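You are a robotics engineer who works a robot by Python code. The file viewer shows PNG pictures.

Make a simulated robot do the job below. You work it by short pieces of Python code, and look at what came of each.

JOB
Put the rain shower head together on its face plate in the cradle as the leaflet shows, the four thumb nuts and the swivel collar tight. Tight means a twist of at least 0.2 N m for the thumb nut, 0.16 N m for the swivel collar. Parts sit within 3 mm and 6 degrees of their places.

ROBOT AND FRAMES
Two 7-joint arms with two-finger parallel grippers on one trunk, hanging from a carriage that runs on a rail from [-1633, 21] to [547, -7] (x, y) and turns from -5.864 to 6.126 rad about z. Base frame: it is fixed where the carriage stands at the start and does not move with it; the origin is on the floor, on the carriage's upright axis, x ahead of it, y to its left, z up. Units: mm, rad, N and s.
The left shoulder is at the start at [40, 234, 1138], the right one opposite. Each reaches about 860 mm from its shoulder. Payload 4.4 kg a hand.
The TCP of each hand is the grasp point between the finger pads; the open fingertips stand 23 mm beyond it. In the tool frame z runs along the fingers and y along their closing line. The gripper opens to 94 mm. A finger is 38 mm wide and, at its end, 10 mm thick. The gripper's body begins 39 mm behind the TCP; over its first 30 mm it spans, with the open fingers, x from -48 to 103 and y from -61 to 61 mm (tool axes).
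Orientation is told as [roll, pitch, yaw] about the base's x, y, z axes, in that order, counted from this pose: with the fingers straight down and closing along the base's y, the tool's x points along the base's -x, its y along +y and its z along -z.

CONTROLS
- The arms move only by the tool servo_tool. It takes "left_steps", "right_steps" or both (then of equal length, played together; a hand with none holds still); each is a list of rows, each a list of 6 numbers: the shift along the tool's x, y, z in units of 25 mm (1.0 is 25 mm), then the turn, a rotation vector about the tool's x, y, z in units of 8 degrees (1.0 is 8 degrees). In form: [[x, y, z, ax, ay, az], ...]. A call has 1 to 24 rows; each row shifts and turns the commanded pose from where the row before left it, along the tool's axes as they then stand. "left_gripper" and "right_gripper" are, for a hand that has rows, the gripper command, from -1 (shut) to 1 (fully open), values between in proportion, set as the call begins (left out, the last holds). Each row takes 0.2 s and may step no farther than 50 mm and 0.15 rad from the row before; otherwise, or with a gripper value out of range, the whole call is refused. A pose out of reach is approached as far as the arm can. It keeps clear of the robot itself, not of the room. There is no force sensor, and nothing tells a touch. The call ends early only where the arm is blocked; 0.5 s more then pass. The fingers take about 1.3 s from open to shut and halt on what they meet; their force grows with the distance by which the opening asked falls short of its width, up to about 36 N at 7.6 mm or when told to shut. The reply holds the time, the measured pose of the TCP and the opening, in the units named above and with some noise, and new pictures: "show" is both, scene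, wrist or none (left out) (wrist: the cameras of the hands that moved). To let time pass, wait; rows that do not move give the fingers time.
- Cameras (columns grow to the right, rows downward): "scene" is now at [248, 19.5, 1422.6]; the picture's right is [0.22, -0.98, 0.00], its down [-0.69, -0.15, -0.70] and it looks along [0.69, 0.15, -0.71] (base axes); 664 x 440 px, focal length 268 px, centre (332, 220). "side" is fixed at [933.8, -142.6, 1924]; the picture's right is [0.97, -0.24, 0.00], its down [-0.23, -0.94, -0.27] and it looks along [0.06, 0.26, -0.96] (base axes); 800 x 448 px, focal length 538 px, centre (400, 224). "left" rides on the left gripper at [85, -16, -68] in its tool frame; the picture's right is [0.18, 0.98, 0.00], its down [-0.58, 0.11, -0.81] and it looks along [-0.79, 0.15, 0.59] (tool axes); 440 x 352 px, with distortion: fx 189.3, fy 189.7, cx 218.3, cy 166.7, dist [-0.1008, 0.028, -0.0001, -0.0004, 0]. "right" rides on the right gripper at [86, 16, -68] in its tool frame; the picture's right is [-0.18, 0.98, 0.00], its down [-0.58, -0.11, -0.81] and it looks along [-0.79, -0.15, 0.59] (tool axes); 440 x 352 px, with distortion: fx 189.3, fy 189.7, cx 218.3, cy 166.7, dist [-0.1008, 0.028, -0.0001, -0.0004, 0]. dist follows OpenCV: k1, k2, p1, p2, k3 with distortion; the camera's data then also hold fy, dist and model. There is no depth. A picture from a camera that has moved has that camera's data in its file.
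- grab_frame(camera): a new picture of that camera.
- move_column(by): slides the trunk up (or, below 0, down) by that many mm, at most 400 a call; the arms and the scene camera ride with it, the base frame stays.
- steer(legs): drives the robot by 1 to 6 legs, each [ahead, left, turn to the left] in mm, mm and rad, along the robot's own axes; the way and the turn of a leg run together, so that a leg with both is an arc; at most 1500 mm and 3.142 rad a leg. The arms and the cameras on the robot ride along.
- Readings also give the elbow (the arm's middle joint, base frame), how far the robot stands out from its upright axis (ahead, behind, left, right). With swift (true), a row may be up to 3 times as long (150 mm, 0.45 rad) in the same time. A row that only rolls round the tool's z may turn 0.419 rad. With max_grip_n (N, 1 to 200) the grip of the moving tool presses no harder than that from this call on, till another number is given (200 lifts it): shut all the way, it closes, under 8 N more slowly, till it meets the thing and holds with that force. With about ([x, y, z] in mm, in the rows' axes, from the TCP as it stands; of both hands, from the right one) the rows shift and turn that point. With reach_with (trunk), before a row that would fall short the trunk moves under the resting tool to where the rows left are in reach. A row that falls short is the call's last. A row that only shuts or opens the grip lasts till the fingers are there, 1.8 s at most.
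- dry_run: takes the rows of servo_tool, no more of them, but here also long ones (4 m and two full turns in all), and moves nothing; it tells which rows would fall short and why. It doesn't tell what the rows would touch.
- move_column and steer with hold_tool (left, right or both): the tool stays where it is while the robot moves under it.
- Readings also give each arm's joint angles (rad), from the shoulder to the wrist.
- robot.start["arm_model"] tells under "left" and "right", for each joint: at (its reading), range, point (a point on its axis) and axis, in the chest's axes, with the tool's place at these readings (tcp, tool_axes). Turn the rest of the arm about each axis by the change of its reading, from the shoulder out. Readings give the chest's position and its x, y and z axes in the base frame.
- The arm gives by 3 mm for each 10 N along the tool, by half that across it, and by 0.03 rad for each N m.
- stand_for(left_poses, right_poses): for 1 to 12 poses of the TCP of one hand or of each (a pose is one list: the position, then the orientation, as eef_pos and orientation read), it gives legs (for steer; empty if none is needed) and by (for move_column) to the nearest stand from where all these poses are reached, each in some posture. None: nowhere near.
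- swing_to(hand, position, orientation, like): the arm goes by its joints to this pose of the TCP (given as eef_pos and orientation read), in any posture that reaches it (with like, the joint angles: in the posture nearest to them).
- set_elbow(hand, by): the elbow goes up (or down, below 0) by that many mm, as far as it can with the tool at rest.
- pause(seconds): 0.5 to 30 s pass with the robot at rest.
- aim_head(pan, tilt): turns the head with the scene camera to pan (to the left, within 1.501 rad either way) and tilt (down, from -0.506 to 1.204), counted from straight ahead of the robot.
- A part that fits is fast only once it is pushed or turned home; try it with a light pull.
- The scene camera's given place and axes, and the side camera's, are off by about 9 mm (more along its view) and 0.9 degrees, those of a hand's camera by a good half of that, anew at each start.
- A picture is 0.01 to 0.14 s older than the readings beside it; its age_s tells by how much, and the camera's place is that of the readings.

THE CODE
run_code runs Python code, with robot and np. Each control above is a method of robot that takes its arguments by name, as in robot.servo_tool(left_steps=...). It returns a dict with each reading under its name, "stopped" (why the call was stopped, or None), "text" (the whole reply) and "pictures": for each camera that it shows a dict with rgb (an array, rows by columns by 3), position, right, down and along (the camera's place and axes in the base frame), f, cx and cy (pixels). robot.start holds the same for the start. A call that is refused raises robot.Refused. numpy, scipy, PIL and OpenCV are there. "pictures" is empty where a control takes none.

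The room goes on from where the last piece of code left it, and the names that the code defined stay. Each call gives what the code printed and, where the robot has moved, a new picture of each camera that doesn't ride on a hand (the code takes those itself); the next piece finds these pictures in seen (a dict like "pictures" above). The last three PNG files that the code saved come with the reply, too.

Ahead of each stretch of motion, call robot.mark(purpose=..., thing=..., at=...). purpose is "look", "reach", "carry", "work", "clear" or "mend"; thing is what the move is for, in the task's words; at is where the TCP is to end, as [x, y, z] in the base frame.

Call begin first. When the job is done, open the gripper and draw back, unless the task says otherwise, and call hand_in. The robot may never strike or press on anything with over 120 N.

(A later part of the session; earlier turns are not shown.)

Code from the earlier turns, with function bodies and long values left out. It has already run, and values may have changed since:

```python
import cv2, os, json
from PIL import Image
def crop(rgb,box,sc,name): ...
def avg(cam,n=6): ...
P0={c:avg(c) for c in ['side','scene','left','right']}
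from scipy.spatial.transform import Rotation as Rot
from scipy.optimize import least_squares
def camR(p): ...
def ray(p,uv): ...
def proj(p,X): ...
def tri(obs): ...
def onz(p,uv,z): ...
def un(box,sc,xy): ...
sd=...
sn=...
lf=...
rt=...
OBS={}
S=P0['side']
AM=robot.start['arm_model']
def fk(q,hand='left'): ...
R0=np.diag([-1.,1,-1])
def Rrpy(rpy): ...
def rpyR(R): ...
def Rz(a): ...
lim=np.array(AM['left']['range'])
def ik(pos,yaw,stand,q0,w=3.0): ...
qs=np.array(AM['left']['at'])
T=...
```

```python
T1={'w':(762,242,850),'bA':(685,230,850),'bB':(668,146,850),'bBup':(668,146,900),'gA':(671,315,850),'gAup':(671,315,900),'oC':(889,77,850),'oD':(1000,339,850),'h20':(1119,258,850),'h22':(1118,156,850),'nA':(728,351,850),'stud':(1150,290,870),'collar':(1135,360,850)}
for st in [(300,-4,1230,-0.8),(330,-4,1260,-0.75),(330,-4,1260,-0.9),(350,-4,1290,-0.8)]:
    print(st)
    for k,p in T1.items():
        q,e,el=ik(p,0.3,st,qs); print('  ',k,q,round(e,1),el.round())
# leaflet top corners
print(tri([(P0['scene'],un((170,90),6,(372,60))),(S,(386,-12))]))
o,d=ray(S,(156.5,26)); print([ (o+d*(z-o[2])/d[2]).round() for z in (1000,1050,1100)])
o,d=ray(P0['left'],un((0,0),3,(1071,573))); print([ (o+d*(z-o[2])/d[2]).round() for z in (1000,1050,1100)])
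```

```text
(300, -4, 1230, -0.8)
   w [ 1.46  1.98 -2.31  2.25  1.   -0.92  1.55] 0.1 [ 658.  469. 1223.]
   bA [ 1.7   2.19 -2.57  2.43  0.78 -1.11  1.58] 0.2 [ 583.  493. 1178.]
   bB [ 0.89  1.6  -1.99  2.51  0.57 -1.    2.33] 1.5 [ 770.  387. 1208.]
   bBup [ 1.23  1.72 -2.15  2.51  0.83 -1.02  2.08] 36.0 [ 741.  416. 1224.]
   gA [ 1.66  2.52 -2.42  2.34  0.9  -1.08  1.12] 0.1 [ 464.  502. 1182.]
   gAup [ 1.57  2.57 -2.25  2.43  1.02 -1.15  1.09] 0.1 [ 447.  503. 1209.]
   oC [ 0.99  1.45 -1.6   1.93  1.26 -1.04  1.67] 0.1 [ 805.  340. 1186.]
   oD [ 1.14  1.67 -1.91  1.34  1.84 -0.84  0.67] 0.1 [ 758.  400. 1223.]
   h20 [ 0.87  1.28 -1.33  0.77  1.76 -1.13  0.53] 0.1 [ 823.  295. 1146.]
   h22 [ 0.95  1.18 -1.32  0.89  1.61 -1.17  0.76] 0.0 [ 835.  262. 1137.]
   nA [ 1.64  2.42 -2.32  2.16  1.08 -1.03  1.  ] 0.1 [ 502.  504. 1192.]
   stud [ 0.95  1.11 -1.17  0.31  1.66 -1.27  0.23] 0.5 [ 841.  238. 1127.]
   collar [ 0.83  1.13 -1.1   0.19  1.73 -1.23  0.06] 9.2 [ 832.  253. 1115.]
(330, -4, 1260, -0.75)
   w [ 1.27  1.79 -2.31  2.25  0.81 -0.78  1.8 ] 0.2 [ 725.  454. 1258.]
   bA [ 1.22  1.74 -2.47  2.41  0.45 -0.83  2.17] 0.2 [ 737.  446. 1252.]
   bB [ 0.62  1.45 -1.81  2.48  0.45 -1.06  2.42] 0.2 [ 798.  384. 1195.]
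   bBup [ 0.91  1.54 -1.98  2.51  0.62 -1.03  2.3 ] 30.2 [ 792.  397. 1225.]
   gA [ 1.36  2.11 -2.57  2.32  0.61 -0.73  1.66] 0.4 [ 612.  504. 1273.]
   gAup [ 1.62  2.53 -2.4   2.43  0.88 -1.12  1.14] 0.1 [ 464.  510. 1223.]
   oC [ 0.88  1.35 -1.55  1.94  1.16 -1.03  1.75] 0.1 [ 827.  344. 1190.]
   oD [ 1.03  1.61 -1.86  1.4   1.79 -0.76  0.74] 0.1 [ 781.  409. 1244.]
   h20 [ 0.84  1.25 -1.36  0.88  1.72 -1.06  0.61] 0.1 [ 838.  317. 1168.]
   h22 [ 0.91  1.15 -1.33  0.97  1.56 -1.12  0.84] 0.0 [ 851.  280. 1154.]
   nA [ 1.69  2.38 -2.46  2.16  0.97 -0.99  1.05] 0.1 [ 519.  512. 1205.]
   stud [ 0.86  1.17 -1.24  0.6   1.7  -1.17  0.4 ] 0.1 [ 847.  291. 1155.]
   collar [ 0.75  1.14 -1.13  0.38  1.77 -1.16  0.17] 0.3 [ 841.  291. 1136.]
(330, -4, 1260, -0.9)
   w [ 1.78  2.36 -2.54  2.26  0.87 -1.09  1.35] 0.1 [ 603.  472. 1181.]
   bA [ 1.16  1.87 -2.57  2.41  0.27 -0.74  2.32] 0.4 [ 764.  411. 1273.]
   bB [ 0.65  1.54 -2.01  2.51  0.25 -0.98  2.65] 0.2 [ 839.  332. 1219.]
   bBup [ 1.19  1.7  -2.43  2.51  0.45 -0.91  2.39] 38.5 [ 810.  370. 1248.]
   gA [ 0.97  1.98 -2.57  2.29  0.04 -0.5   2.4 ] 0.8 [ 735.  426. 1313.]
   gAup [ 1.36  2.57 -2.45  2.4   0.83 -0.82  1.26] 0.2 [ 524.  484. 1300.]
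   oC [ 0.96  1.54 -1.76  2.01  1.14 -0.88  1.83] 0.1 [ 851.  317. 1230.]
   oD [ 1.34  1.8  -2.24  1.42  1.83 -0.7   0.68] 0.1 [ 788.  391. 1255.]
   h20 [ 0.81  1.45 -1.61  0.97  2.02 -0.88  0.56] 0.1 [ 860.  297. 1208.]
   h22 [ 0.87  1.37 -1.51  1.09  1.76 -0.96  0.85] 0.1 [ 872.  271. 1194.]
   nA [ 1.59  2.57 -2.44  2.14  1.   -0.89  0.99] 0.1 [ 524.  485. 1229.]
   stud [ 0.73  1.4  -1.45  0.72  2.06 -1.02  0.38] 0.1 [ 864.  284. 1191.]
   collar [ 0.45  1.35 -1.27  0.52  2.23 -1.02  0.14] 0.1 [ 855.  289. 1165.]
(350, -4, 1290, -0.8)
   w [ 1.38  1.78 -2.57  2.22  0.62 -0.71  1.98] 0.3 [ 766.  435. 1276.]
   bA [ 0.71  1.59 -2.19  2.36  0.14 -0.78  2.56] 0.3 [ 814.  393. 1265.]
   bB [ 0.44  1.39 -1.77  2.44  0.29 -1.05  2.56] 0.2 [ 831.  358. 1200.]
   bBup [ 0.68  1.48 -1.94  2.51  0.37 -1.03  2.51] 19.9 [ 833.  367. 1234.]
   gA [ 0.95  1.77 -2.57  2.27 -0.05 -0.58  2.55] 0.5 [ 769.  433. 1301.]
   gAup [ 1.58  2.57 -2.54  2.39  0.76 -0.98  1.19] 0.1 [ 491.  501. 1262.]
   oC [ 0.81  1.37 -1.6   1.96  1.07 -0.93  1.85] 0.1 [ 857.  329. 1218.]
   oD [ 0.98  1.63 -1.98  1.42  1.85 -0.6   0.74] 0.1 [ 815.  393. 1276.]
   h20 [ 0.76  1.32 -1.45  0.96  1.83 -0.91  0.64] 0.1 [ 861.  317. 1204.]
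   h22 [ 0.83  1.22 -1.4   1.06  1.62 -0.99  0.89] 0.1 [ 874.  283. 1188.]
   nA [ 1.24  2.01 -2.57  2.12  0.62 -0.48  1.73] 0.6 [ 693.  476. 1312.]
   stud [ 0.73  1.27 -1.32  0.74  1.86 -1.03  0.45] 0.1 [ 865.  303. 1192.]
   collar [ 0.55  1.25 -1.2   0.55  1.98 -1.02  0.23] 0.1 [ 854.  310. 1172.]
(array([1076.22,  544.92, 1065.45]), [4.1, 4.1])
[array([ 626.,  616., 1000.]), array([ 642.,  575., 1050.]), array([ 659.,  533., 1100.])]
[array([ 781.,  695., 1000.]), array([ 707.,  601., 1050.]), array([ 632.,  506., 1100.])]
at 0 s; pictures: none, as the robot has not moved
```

```python
mid=lim.mean(1); half=(lim[:,1]-lim[:,0])/2
def ikm(pos,yaw,stand,q0):
    cx,cy,cz,h=stand
    pl=Rz(-h)@(np.array(pos)-[cx,cy,cz]); Rl=Rz(-h)@Rrpy([0,0,yaw])
    q0=np.clip(q0,lim[:,0]+1e-3,lim[:,1]-1e-3)
    def f(q):
        t,R,_=fk(q); return np.r_[t-pl,300*Rot.from_matrix(R@Rl.T).as_rotvec(),1.0*(q-q0),5*((q-mid)/half)**4]
    r=least_squares(f,q0,bounds=(lim[:,0],lim[:,1]))
    t,R,pts=fk(r.x)
    return r.x,np.linalg.norm(r.fun[:6]),Rz(h)@pts[3]+[cx,cy,cz]
for st in [(420,-5,1370,-0.55),(450,-5,1380,-0.6),(480,-6,1400,-0.5)]:
    print(st)
    for k,p in T1.items():
        q,e,el=ikm(p,0.0,st,qs); print('  ',k,q,round(e,1),el.round())
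```

```text
(420, -5, 1370, -0.55)
   w [ 0.13  1.32 -1.35  2.09  0.48 -0.84  1.73] 0.0 [ 782.  465. 1250.]
   bA [-0.05  1.25 -1.31  2.19  0.24 -0.96  1.9 ] 0.0 [ 758.  469. 1223.]
   bB [-0.    1.04 -1.27  2.22  0.28 -1.22  1.86] 0.1 [ 745.  431. 1153.]
   bBup [ 0.06  1.11 -1.31  2.38  0.31 -1.3   1.91] 0.1 [ 762.  437. 1177.]
   gA [-0.14  1.4  -1.4   2.13  0.05 -0.73  2.05] 0.1 [ 760.  488. 1275.]
   gAup [-0.02  1.52 -1.52  2.28  0.03 -0.76  2.09] 0.1 [ 771.  491. 1318.]
   oC [ 0.54  0.98 -1.33  1.8   0.85 -1.12  1.48] 0.0 [ 839.  357. 1173.]
   oD [ 0.47  1.31 -1.33  1.39  1.43 -0.71  0.66] 0.0 [ 816.  443. 1262.]
   h20 [ 0.68  0.98 -1.18  0.92  1.42 -0.99  0.44] 0.0 [ 863.  344. 1196.]
   h22 [ 0.77  0.86 -1.24  0.97  1.31 -1.04  0.64] 0.0 [ 879.  298. 1184.]
   nA [-0.01  1.48 -1.45  2.02  0.21 -0.55  1.93] 0.0 [ 773.  488. 1306.]
   stud [ 0.73  0.95 -1.14  0.74  1.47 -1.04  0.26] 0.0 [ 872.  331. 1199.]
   collar [ 0.63  0.95 -1.02  0.58  1.52 -1.01  0.04] 0.0 [ 859.  340. 1186.]
(450, -5, 1380, -0.6)
   w [-0.02  1.31 -1.31  2.1   0.32 -0.83  1.88] 0.0 [ 820.  454. 1254.]
   bA [-0.19  1.21 -1.28  2.19  0.1  -0.97  2.01] 0.0 [ 790.  458. 1221.]
   bB [-0.13  1.   -1.23  2.21  0.16 -1.22  1.93] 0.1 [ 768.  424. 1153.]
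   bBup [-0.09  1.07 -1.27  2.37  0.18 -1.32  1.98] 0.1 [ 785.  430. 1174.]
   gA [-0.29  1.34 -1.36  2.11 -0.12 -0.77  2.21] 0.1 [ 795.  476. 1268.]
   gAup [-0.2   1.46 -1.49  2.27 -0.16 -0.81  2.27] 0.1 [ 814.  477. 1308.]
   oC [ 0.43  1.01 -1.3   1.87  0.76 -1.1   1.58] 0.0 [ 870.  357. 1180.]
   oD [ 0.39  1.38 -1.39  1.48  1.38 -0.58  0.78] 0.0 [ 856.  440. 1288.]
   h20 [ 0.57  1.1  -1.21  1.1   1.43 -0.89  0.56] 0.0 [ 891.  365. 1220.]
   h22 [ 0.67  0.97 -1.25  1.14  1.29 -0.98  0.78] 0.0 [ 908.  320. 1202.]
   nA [-0.19  1.44 -1.39  2.02 -0.03 -0.58  2.18] 0.1 [ 815.  475. 1302.]
   stud [ 0.59  1.1  -1.15  0.96  1.5  -0.95  0.39] 0.0 [ 895.  362. 1224.]
   collar [ 0.45  1.1  -1.03  0.83  1.59 -0.9   0.19] 0.0 [ 878.  377. 1213.]
(480, -6, 1400, -0.5)
   w [-0.    1.21 -1.3   2.06  0.33 -0.89  1.76] 0.0 [ 797.  475. 1239.]
   bA [-0.16  1.13 -1.3   2.13  0.11 -1.01  1.9 ] 0.0 [ 765.  476. 1212.]
   bB [-0.1   0.91 -1.28  2.15  0.13 -1.24  1.85] 0.0 [ 746.  433. 1148.]
   bBup [-0.07  0.98 -1.31  2.31  0.15 -1.34  1.89] 0.1 [ 761.  442. 1165.]
   gA [-0.26  1.27 -1.35  2.07 -0.06 -0.79  2.05] 0.0 [ 769.  500. 1263.]
   gAup [-0.19  1.38 -1.44  2.23 -0.09 -0.85  2.11] 0.1 [ 788.  506. 1301.]
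   oC [ 0.44  0.89 -1.32  1.83  0.7  -1.14  1.54] 0.0 [ 861.  363. 1169.]
   oD [ 0.4   1.28 -1.35  1.48  1.25 -0.66  0.82] 0.0 [ 848.  458. 1276.]
   h20 [ 0.61  0.99 -1.23  1.09  1.33 -0.91  0.59] 0.0 [ 893.  374. 1217.]
   h22 [ 0.69  0.85 -1.27  1.13  1.2  -0.99  0.79] 0.0 [ 910.  325. 1199.]
   nA [-0.17  1.37 -1.36  1.99  0.07 -0.62  1.98] 0.0 [ 791.  502. 1295.]
   stud [ 0.64  1.   -1.19  0.97  1.41 -0.95  0.43] 0.0 [ 899.  372. 1224.]
   collar [ 0.53  1.02 -1.11  0.85  1.5  -0.9   0.23] 0.0 [ 882.  388. 1216.]
at 0 s; pictures: none, as the robot has not moved
```

```python
robot.mark(purpose='reach',thing='white centre nozzle',at=[762,242,850])
r=robot.steer(legs=[[437,129,-0.6]]); print(r['text'])
```

```text
time: 3.1
left_eef_pos: [1079.3, -63.0, 1142.2]
left_orientation: [0.001, -0.001, -0.604]
left_grip_width: 94.1
left_joint angles: [1.623, 0.82, -1.169, 1.555, 1.602, -2.011, 0.749]
left_elbow: [985.4, 220.3, 1167.1]
right_eef_pos: [862.9, -419.7, 1165.1]
right_orientation: [0.0, 0.0, -0.602]
right_grip_width: 94.0
right_joint angles: [1.677, 0.361, -1.18, 1.361, 1.583, -2.011, 1.023]
right_elbow: [582.0, -510.6, 1189.2]
trunk travel left (down, up): [-275.0, 495.0]
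robot x, y, heading: [446.8, -3.9, -0.607]
stands out: [631.0, 94.0, 569.0, 421.0]
chest position: [448.2, -6.3, 1137.9]
chest axes: [[0.8238, -0.5668, 0.0004], [0.5668, 0.8238, -0.0001], [-0.0002, 0.0003, 1.0]]
head pan, tilt: [0.218, 0.789]
at 3 s; pictures: scene, side
```

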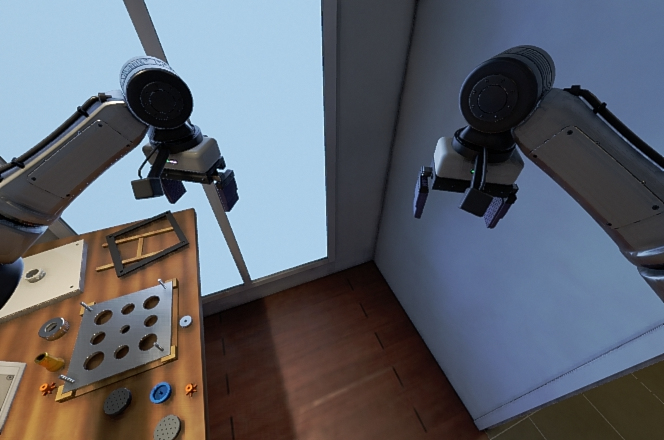

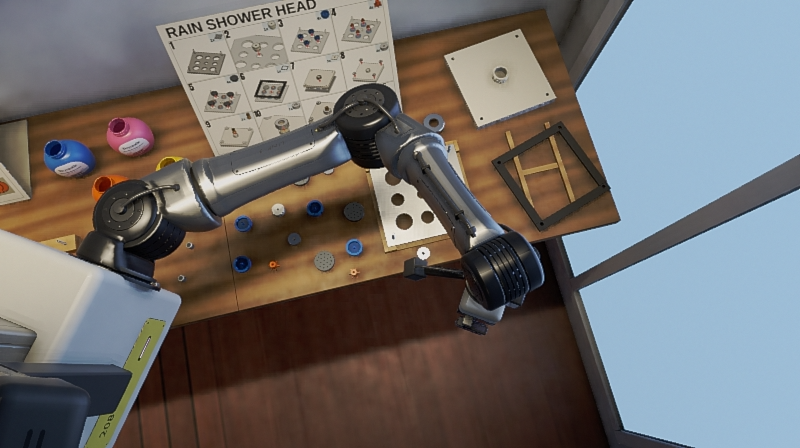

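```python
def avg(cam,n=4):
    acc=None;ps=[]
    for i in range(n):
        p=robot.grab_frame(camera=cam)['pictures'][cam]; ps.append(p)
        acc=p['rgb'].astype(float) if acc is None else acc+p['rgb']
    p=dict(p); p['rgb']=np.clip(acc/n+0.5,0,255).astype(np.uint8); p['f32']=(acc/n).astype(np.float32)
    for k in ('position','right','down','along'): p[k]=np.mean([q[k] for q in ps],0)
    p['spread']=np.std([q['position'] for q in ps],0); p['aspread']=np.std([q['along'] for q in ps],0)
    return p
P1={c:avg(c,6) for c in ['scene','left']}
for c in P1: print(c,P1[c]['position'],P1[c]['spread'],P1[c]['aspread']*1000)
crop(P1['scene']['rgb'],(0,200,240,440),5,'a.png')
crop(P1['left']['rgb'],(0,0,440,352),3,'b.png')
print(robot.grab_frame(camera='left').keys())
```

```text
scene [ 663.  -130.9 1422.7] [0. 0. 0.] [0. 0. 0.]
left [1000.6  -28.9 1210.3] [0. 0. 0.] [0. 0. 0.]
dict_keys(['stopped', 'text', 'taken', 'pictures'])
at 3 s; pictures: a.png, b.png
```

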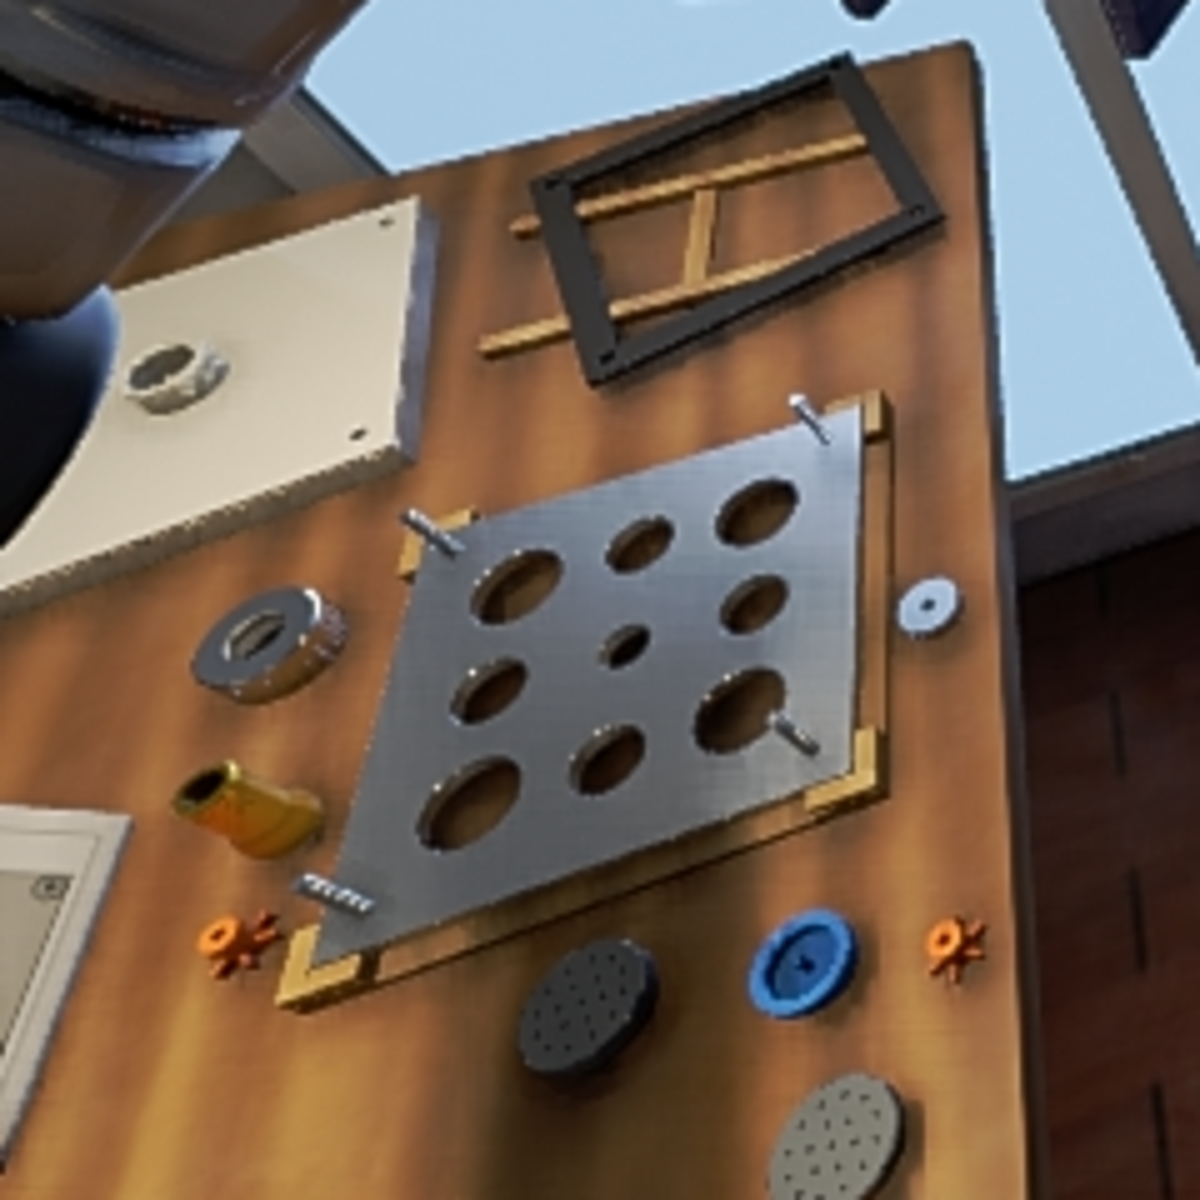

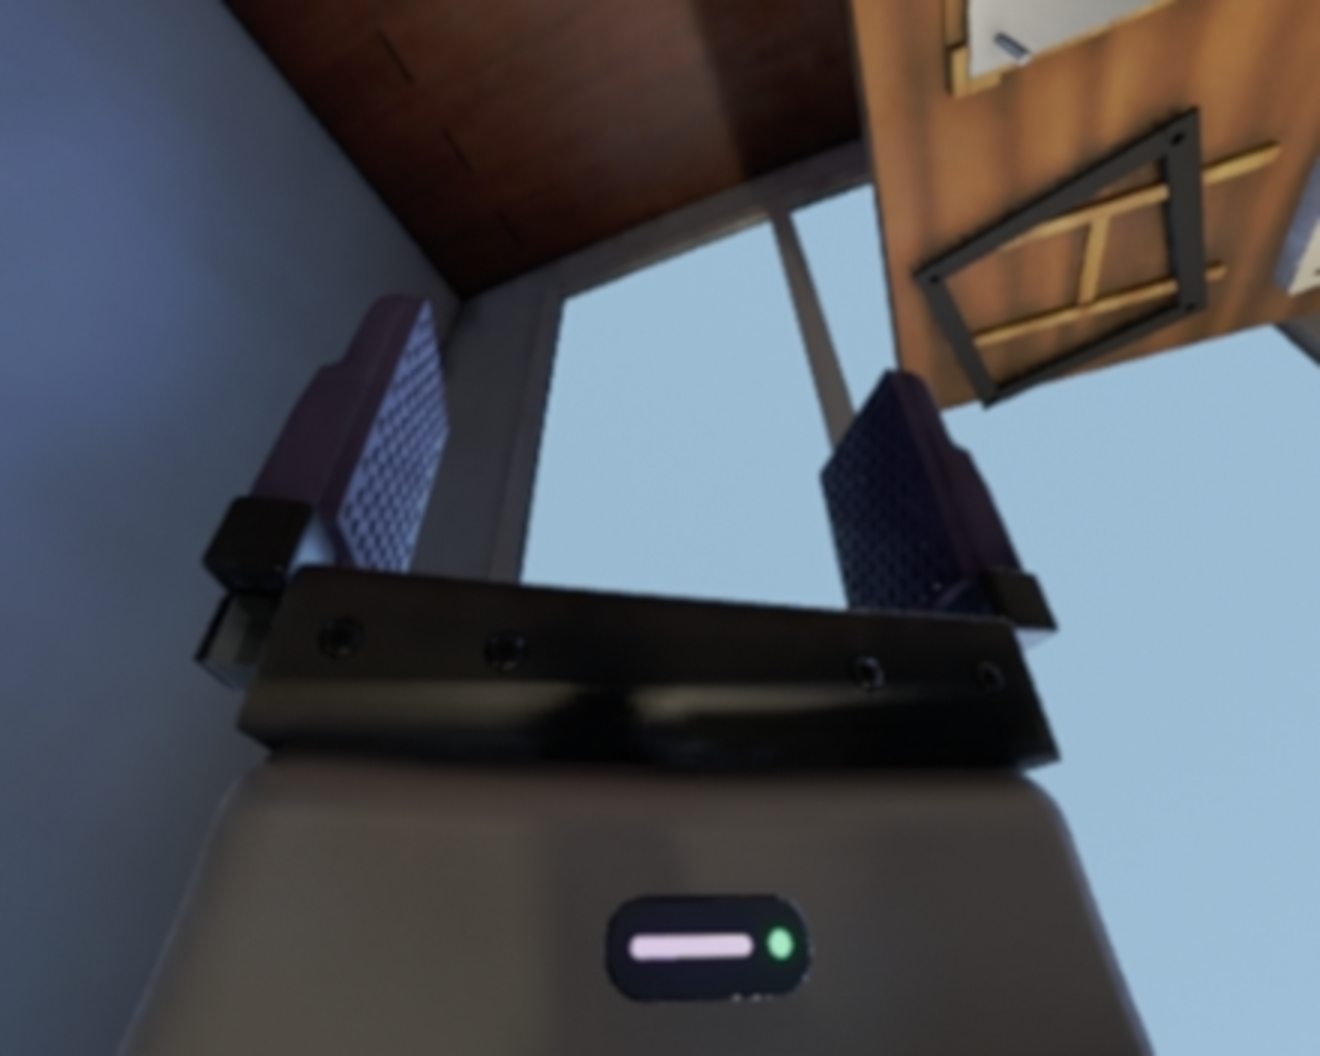

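```python
src=np.float32([un((150,0),5,(30,131)),(385.5,-20),un((150,0),5,(1265,585)),un((150,0),5,(333,790))])
# top right from line intersections
def inter(a,b,c,d):
    l=np.cross([*a,1],[*b,1]);m=np.cross([*c,1],[*d,1]);x=np.cross(l,m);return x[:2]/x[2]
src[1]=inter(un((150,0),5,(30,131)),un((150,0),5,(645,0)),un((150,0),5,(1265,585)),un((150,0),5,(1186,0)))
W,H=1800,1300
Hm=cv2.getPerspectiveTransform(src,np.float32([[0,0],[W,0],[W,H],[0,H]]))
im=cv2.warpPerspective(P0['side']['rgb'],Hm,(W,H),flags=cv2.INTER_LANCZOS4)
im=np.clip((im/255.)**0.8*290,0,255).astype(np.uint8)
Image.fromarray(im).save('a.png')
```

```text
at 3 s; pictures: a.png
```

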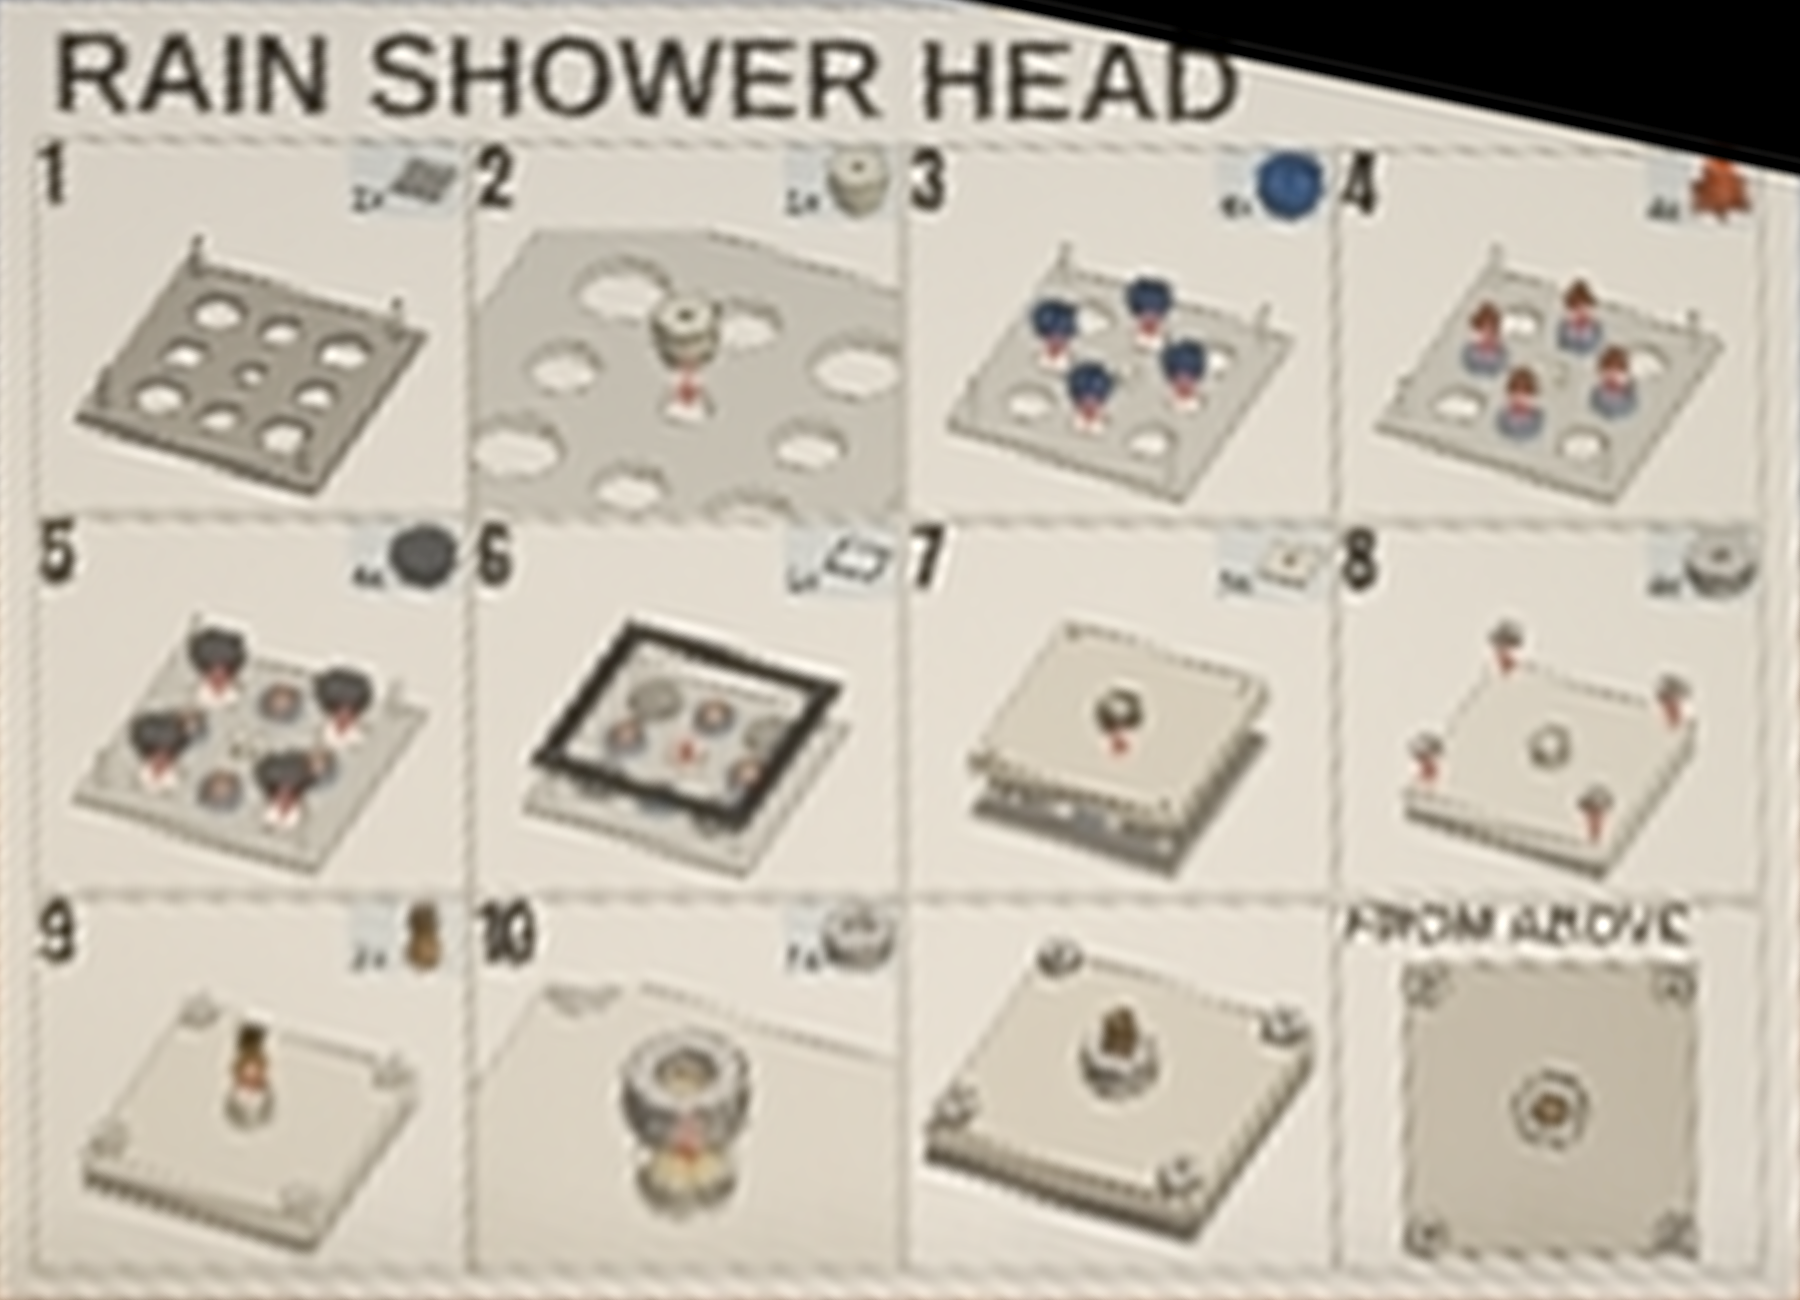

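```python
r=robot.move_column(by=240,hold_tool='left'); print(r['text'])
LAST=r
p=robot.grab_frame(camera='left')['pictures']['left']; print({k:v for k,v in p.items() if k!='rgb'})
```

```text
time: 7.2
left_eef_pos: [1079.7, -63.2, 1139.9]
left_orientation: [0.001, -0.001, -0.604]
left_grip_width: 94.1
left_joint angles: [1.246, 0.887, -1.306, 1.644, 1.368, -1.597, 0.73]
left_elbow: [972.1, 247.7, 1303.8]
right_eef_pos: [865.2, -418.8, 1403.9]
right_orientation: [0.0, 0.0, -0.602]
right_grip_width: 94.0
right_joint angles: [1.681, 0.36, -1.182, 1.36, 1.585, -2.011, 1.023]
right_elbow: [581.5, -512.2, 1427.4]
trunk travel left (down, up): [-515.0, 255.0]
robot x, y, heading: [447.2, -3.9, -0.607]
stands out: [631.0, 94.0, 583.0, 421.0]
chest position: [447.6, -7.4, 1375.4]
chest axes: [[0.8238, -0.5669, 0.0], [0.5669, 0.8238, 0.0], [0.0, 0.0, 1.0]]
head pan, tilt: [0.218, 0.789]
{'position': array([1001.1,  -27.2, 1207.7]), 'right': array([0.4 , 0.91, 0.  ]), 'down': array([ 0.54, -0.24,  0.81]), 'along': array([ 0.74, -0.32, -0.59]), 'f': 189.3, 'cx': 218.3, 'cy': 166.7, 'fy': 189.7, 'dist': array([-0.1 ,  0.03, -0.  , -0.  ,  0.  ]), 'model': 'radial', 'age_s': 0.048}
at 7 s; pictures: scene, side
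```

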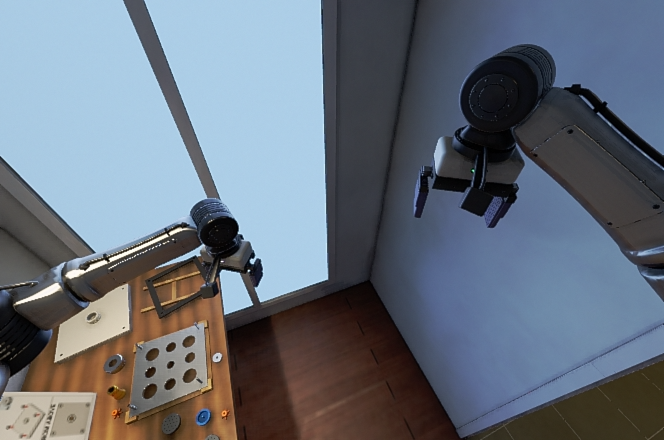

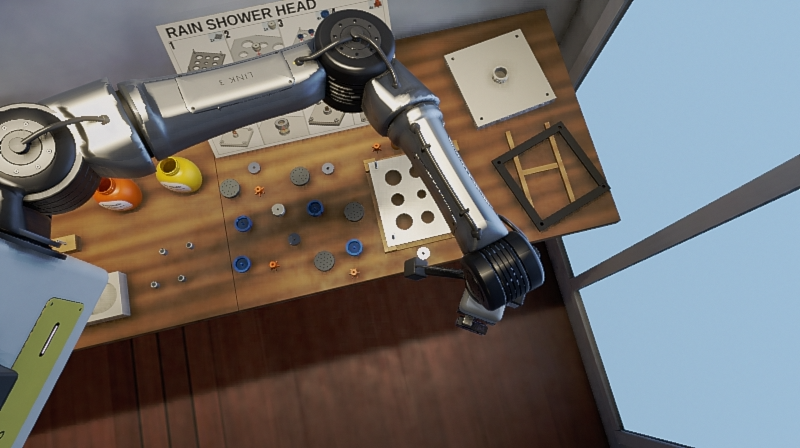

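```python
from scipy.spatial.transform import Slerp
CMD={'p':np.array(LAST['left_eef_pos'],float),'R':Rrpy(LAST['left_orientation'])}
LOG=[]
def gcmd(w): return float(np.clip(2*w/94.-1,-1,1))
def toR(o):
    if o is None: return None
    o=np.array(o,float)
    if o.ndim==0: return Rrpy([0,0,float(o)])
    if o.ndim==1: return Rrpy(o)
    return o
def rows_from(poses,p=None,R=None):
    p=CMD['p'].copy() if p is None else p; R=CMD['R'].copy() if R is None else R
    rows=[]
    for q,Q in poses:
        rows.append([float(x) for x in np.r_[R.T@(q-p)/25.,np.degrees(Rot.from_matrix(R.T@Q).as_rotvec())/8.]])
        p,R=q,Q
    return rows
def plan(wps,v=40.,w=0.13,rad=25.,vend=None,nmin=1):
    """polyline with rounded corners, eased at both ends; wps: [(pos,orient)], v mm per row"""
    Ps=[CMD['p'].copy()];Rs=[CMD['R'].copy()]
    for q,o in wps:
        Ps.append(np.array(q,float));Rs.append(Rs[-1] if o is None else toR(o))
    Ps=np.array(Ps)
    L=[max(np.linalg.norm(Ps[i+1]-Ps[i]),Rot.from_matrix(Rs[i].T@Rs[i+1]).magnitude()*v/w,1e-3) for i in range(len(Ps)-1)]
    cs=np.r_[0,np.cumsum(L)]; sl=Slerp(cs,Rot.from_matrix(np.array(Rs)))
    def pos(s): return np.array([np.interp(s,cs,Ps[:,k]) for k in range(3)])
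    def sm(s):
        h=min(rad,s,cs[-1]-s)
        for i in range(1,len(cs)-1): pass
        return np.mean([pos(s+t*h) for t in np.linspace(-1,1,9)],0) if len(cs)>2 else pos(s)
    tot=cs[-1]
    for n in range(nmin,200):
        wt=np.array([min(1,(i+1)/2.5,(n-i)/3.) for i in range(n)]); st=wt/wt.sum()*tot
        if st.max()<=v: break
    ss=np.minimum(np.cumsum(st),tot); ss[-1]=tot
    return [(sm(s),sl([s]).as_matrix()[0]) for s in ss]
def run(poses,grip=None,verbose=True,**kw):
    global LAST
    for i in range(0,len(poses),24):
        ch=poses[i:i+24]; a=dict(left_steps=rows_from(ch),**kw)
        if grip is not None: a['left_gripper']=gcmd(grip)
        r=robot.servo_tool(**a); LAST=r
        CMD['p'],CMD['R']=ch[-1][0].copy(),ch[-1][1].copy()
        LOG.append((r['time'],CMD['p'].copy(),CMD['R'].copy(),np.array(r['left_eef_pos']),np.array(r['left_orientation']),r['left_grip_width'],np.array(r['left_joint angles']),np.array(r['chest position'])))
        if r['stopped']:
            print('STOPPED',r['stopped'],r['text']); CMD['p']=np.array(r['left_eef_pos'],float);CMD['R']=Rrpy(r['left_orientation']); raise RuntimeError('stopped')
    if verbose: st()
    return r
def st():
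    r=LAST
    print('t',r['time'],'cmd',CMD['p'],'err',np.array(r['left_eef_pos'])-CMD['p'],'rpy',r['left_orientation'],'rerr',(1000*Rot.from_matrix(Rrpy(r['left_orientation'])@CMD['R'].T).as_rotvec()).round(),'w',r['left_grip_width'],'\n   q',r['left_joint angles'],'elb',r['left_elbow'],'chest',r['chest position'])
def go(wps,grip=None,v=40.,w=0.13,rad=25.,nmin=1,**kw): return run(plan(wps,v,w,rad,nmin=nmin),grip,**kw)
def dry(wps,v=40.,w=0.13):
    r=robot.dry_run(left_steps=rows_from(plan(wps,v,w)[:24])); print(r['text'])
V={}
def shot(name,n=4,save='a.png',sc=3):
    p=avg('left',n); p['eef']=np.array(LAST['left_eef_pos']);p['rpy']=np.array(LAST['left_orientation']);p['w']=LAST['left_grip_width'];p['cmd']=(CMD['p'].copy(),CMD['R'].copy());p['q']=np.array(LAST['left_joint angles']);p['chest']=np.array(LAST['chest position'])
    V[name]=p
    if save: crop(p['rgb'],(0,0,440,220),sc,save)
    return p
dry([((1000,150,980),-0.05),((762,242,900),0.0)])
go([((1000,150,980),-0.05)])
p=shot('v1',sc=3.5); print(p['position'])
```

```text
every row is in reach
t 9.5 cmd [1000.  150.  980.] err [-1.3  0.2  2.1] rpy [0.002, 0.0, -0.051] rerr [ 2. -0. -1.] w 94.1 
   q [0.78, 1.353, -1.374, 1.939, 1.182, -1.103, 1.215] elb [886.9, 411.4, 1304.5] chest [447.6, -7.4, 1375.4]
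[ 910.7  138.5 1050.2]
at 10 s; pictures: scene, side, a.png
```

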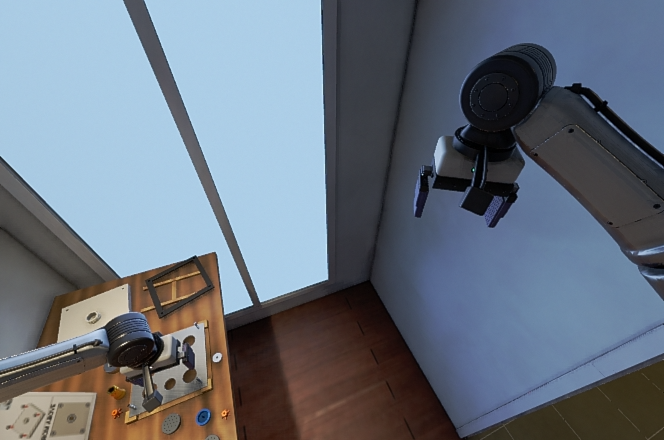

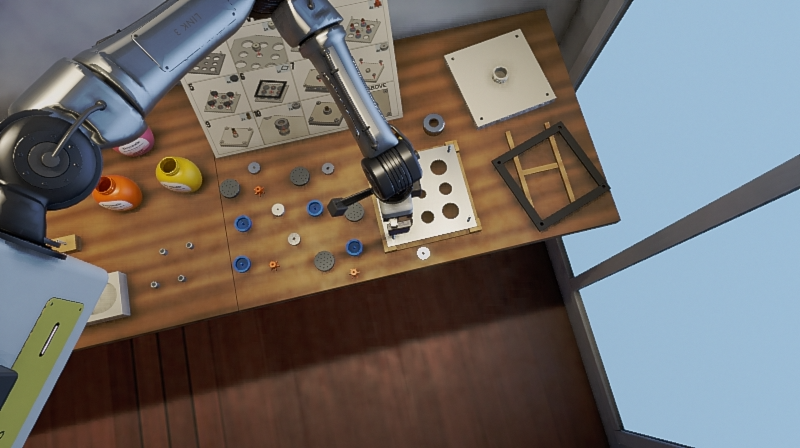

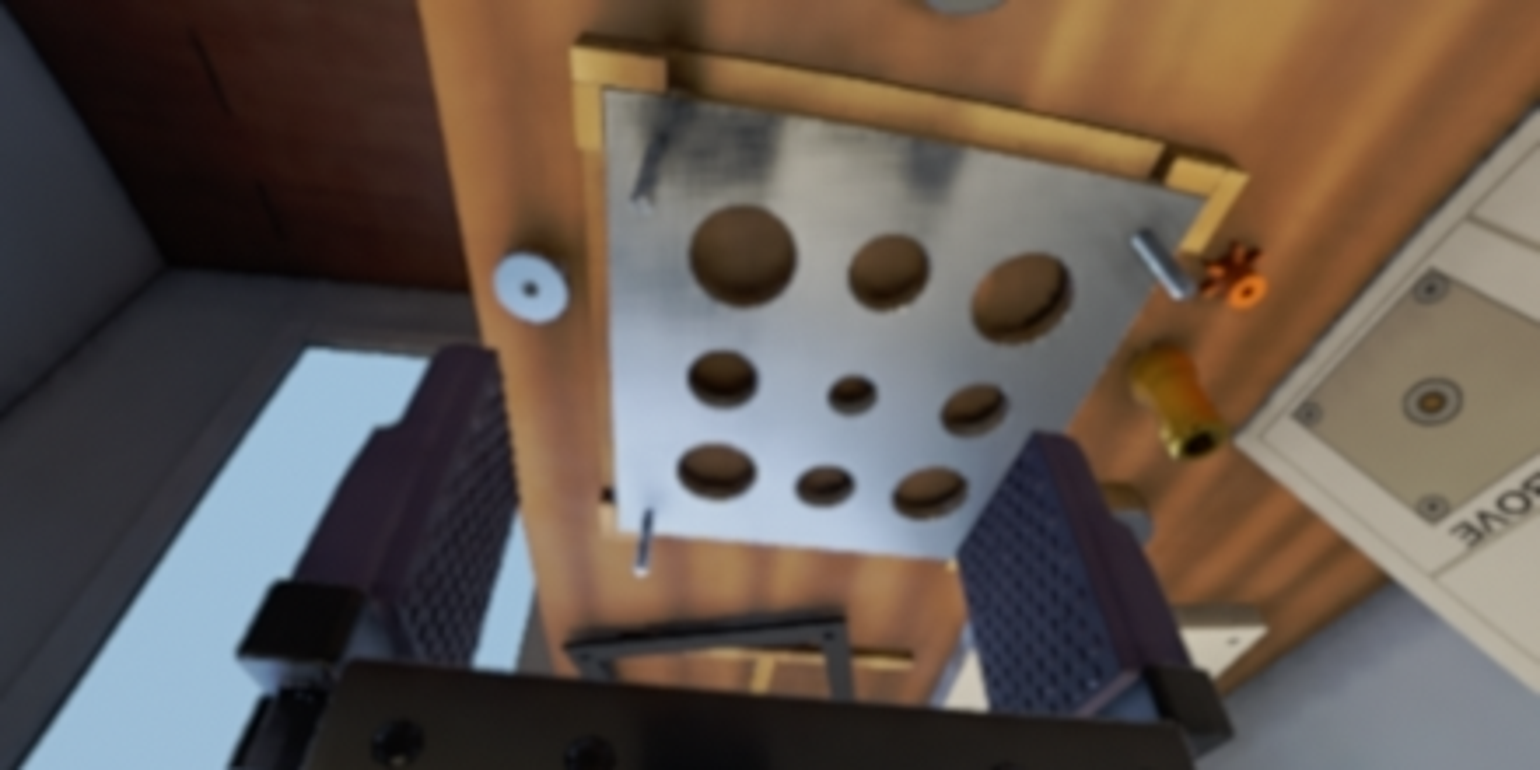

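```python
CO=np.array([85,-16,-68.])
for i in range(3):
    r=robot.pause(seconds=0.5); p=robot.grab_frame(camera='left')['pictures']['left']
    R=Rrpy(r['left_orientation'])
    print(r['time'],r['left_eef_pos'],r['left_orientation'],r['left_joint angles'],p['position'],R.T@(p['position']-r['left_eef_pos']),np.array2string(p['along'],precision=4),r['chest position'],r['robot x, y, heading'])
    t,Rt,_=fk(r['left_joint angles']); C=np.array(r['chest axes']).T; print('    fk',C@t+r['chest position'],rpyR(C@Rt)*1000)
LAST=r
for P in (P0['left'],P1['left']): print(P['position'])
r0=robot.start; R=Rrpy(r0['left_orientation']); print(R.T@(P0['left']['position']-r0['left_eef_pos']), np.array2string(R.T@camR(P0['left']),precision=4))
```

```text
10.0 [999.0, 149.9, 982.1] [0.002, 0.0, -0.051] [0.78, 1.351, -1.374, 1.937, 1.182, -1.105, 1.215] [ 911.   138.3 1050.2] [ 87.29 -15.93 -68.13] [ 0.7987  0.1088 -0.5918] [447.5, -7.4, 1375.4] [447.1, -3.9, -0.607]
    fk [997.94 148.73 980.88] [  1.9    1.72 -50.18]
10.5 [999.0, 149.8, 982.1] [0.002, 0.0, -0.051] [0.78, 1.351, -1.374, 1.937, 1.182, -1.105, 1.215] [ 911.   138.2 1050.2] [ 87.29 -15.93 -68.13] [ 0.7987  0.1085 -0.5918] [447.5, -7.4, 1375.4] [447.1, -3.9, -0.607]
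    fk [997.94 148.73 980.88] [  1.9    1.72 -50.18]
11.0 [999.0, 149.8, 982.1] [0.002, 0.0, -0.051] [0.78, 1.351, -1.374, 1.937, 1.182, -1.105, 1.215] [ 911.   138.2 1050.2] [ 87.29 -15.93 -68.13] [ 0.7987  0.1085 -0.5919] [447.5, -7.4, 1375.4] [447.1, -3.9, -0.607]
    fk [997.94 148.73 980.88] [  1.9    1.72 -50.18]
[ 466.8  296.1 1210.5]
[1000.6  -28.9 1210.3]
[ 85.78 -16.22 -69.17] [[ 0.1869 -0.5822 -0.7913]
 [ 0.9824  0.1088  0.1519]
 [-0.0023 -0.8057  0.5923]]
at 11 s; pictures: scene, side
```

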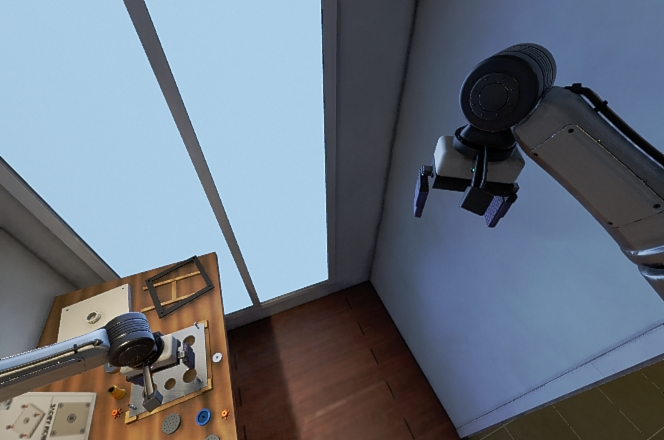

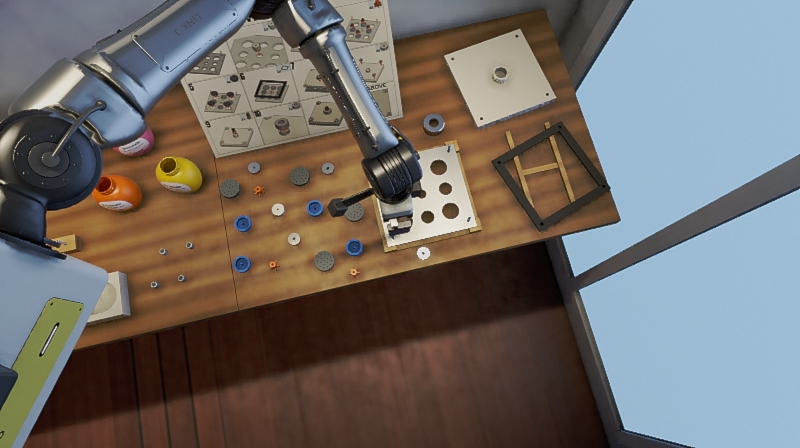

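```python
def jac(q):
    m=AM['left']; T=np.eye(4); ax=[];pt=[]
    for i in range(7):
        a=np.array(m['axis'][i]);a=a/np.linalg.norm(a);p=np.array(m['point'][i])
        pt.append((T@np.r_[p,1])[:3]);ax.append(T[:3,:3]@a)
        R=Rot.from_rotvec(a*(q[i]-m['at'][i])).as_matrix()
        Ti=np.eye(4);Ti[:3,:3]=R;Ti[:3,3]=p-R@p; T=T@Ti
    tcp=(T@np.r_[m['tcp'],1])[:3]; Rt=T[:3,:3]@np.array(m['tool_axes']).T
    J=np.array([np.r_[np.cross(a,tcp-p),a] for a,p in zip(ax,pt)]).T
    return tcp,Rt,np.array(pt),J
def simpath(q,poses,C,cp):
    q=np.array(q,float);els=[];qq=[]
    for p,R in poses:
        pl=C.T@(p-cp);Rl=C.T@R
        for it in range(12):
            t,Rt,pts,J=jac(q); e=np.r_[pl-t,Rot.from_matrix(Rl@Rt.T).as_rotvec()]
            q=q+np.linalg.pinv(J)@e*(0.3 if it<6 else 1)
        els.append(C@pts[3]+cp);qq.append(q.copy())
    return np.array(qq),np.array(els)
C=np.array(LAST['chest axes']).T; cp=np.array(LAST['chest position'])
sv=dict(CMD); CMD['p']=np.array([1079.7,-63.2,1139.9]);CMD['R']=toR(-0.604)
ps=plan([((1000,150,980),-0.05)]); CMD.update(sv)
qq,el=simpath([1.246,0.887,-1.306,1.644,1.368,-1.597,0.73],ps,C,cp); print(qq[-1],el[-1])
def sim(wps):
    C=np.array(LAST['chest axes']).T; cp=np.array(LAST['chest position'])
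    qq,el=simpath(LAST['left_joint angles'],plan(wps),C,cp); print('q end',qq[-1],'elbow end',el[-1].round(),'max y',el[:,1].max().round(),'min margin',np.minimum(qq-lim[:,0],lim[:,1]-qq).min(0))
sim([((762,242,850),0.0)]); sim([((671,315,850),0.0)]); sim([((668,146,850),0.0)]); sim([((728,351,850),0.0)])
crop(P0['scene']['rgb'],(0,0,332,440),3,'a.png')
```

```text
[ 0.82  1.35 -1.42  1.93  1.19 -1.09  1.21] [ 886.33  410.89 1302.9 ]
q end [ 0.26  1.33 -1.63  2.11  0.29 -0.8   1.99] elbow end [ 840.  440. 1260.] max y 440.0 min margin [1.42 1.16 0.93 0.38 1.71 0.93 1.02]
q end [ 0.07  1.36 -1.76  2.12 -0.18 -0.77  2.34] elbow end [ 818.  459. 1266.] max y 459.0 min margin [1.22 1.08 0.8  0.31 1.7  0.93 0.66]
q end [ 0.21  1.04 -1.64  2.23  0.16 -1.19  2.15] elbow end [ 823.  392. 1163.] max y 418.0 min margin [1.36 1.21 0.92 0.26 1.71 0.82 0.85]
q end [ 0.15  1.46 -1.77  2.03 -0.09 -0.57  2.27] elbow end [ 826.  464. 1303.] max y 464.0 min margin [1.3  1.04 0.8  0.39 1.7  0.94 0.73]
at 11 s; pictures: a.png
```

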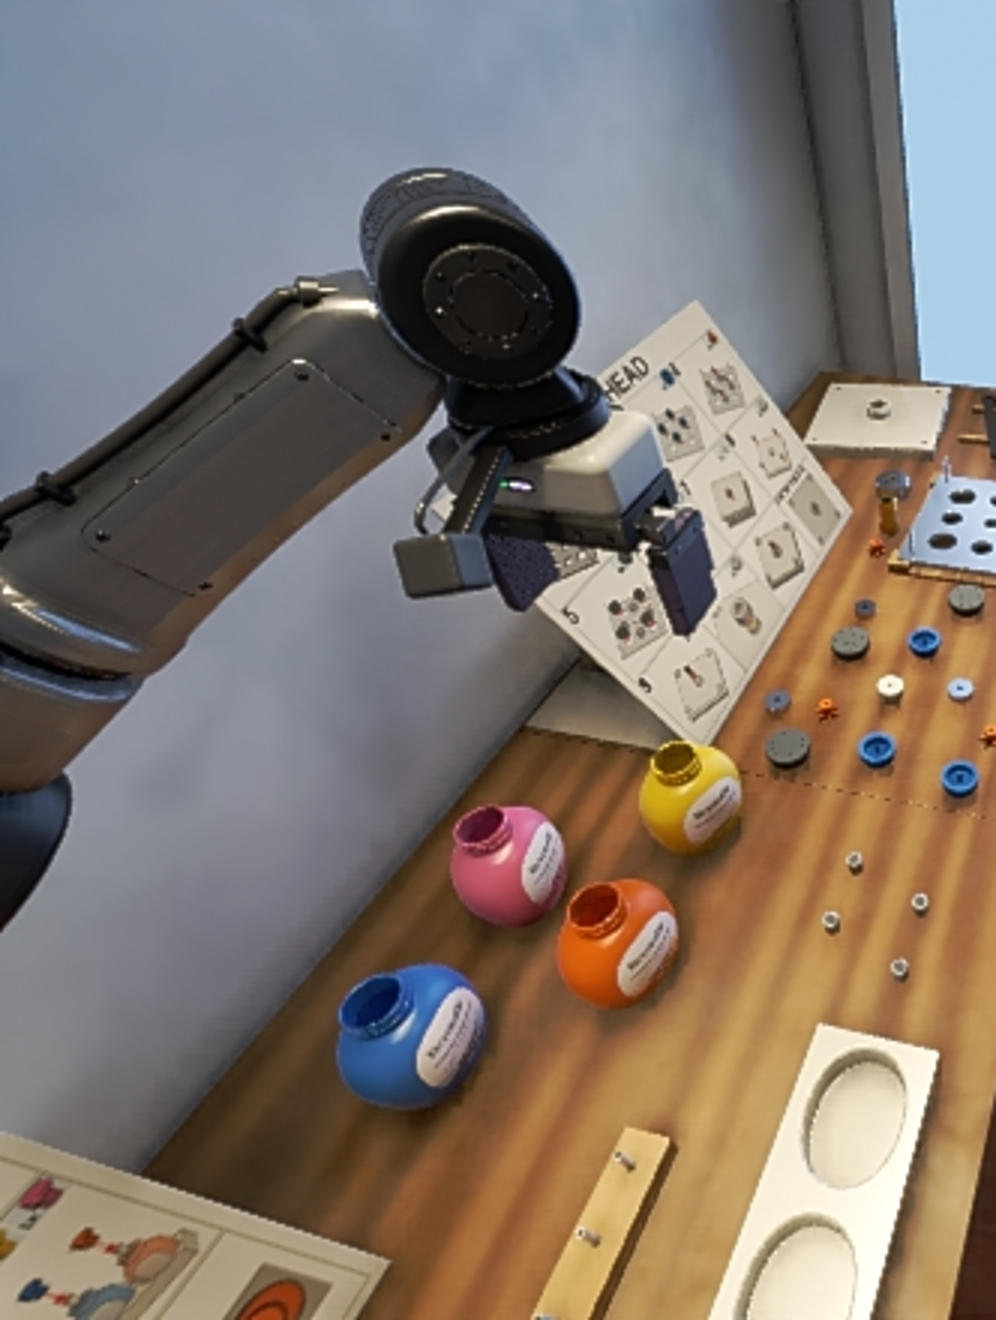

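```python
go([((865,205,930),-0.02)],grip=60)
p=shot('v2',sc=3.5,save='a.png'); print(p['position'])
go([((762,242,895),0.0)],grip=42)
p=shot('v3',sc=3.5,save='b.png'); print(p['position'])
```

```text
t 12.8 cmd [865. 205. 930.] err [-2.8 -2.2  1. ] rpy [0.0, 0.004, -0.022] rerr [ 0.  4. -2.] w 59.8 
   q [0.508, 1.457, -1.499, 2.187, 0.78, -0.901, 1.593] elb [855.2, 445.7, 1312.8] chest [447.6, -7.4, 1375.4]
[776.5 191.  999.4]
t 14.3 cmd [762. 242. 895.] err [-1.5  0.4  3.9] rpy [-0.001, 0.001, 0.004] rerr [-1.  1.  4.] w 42.4 
   q [0.36, 1.431, -1.702, 2.26, 0.309, -0.845, 1.99] elb [841.7, 454.2, 1299.9] chest [447.6, -7.4, 1375.8]
[676.1 226.1 966.3]
at 14 s; pictures: scene, side, a.png, b.png
```

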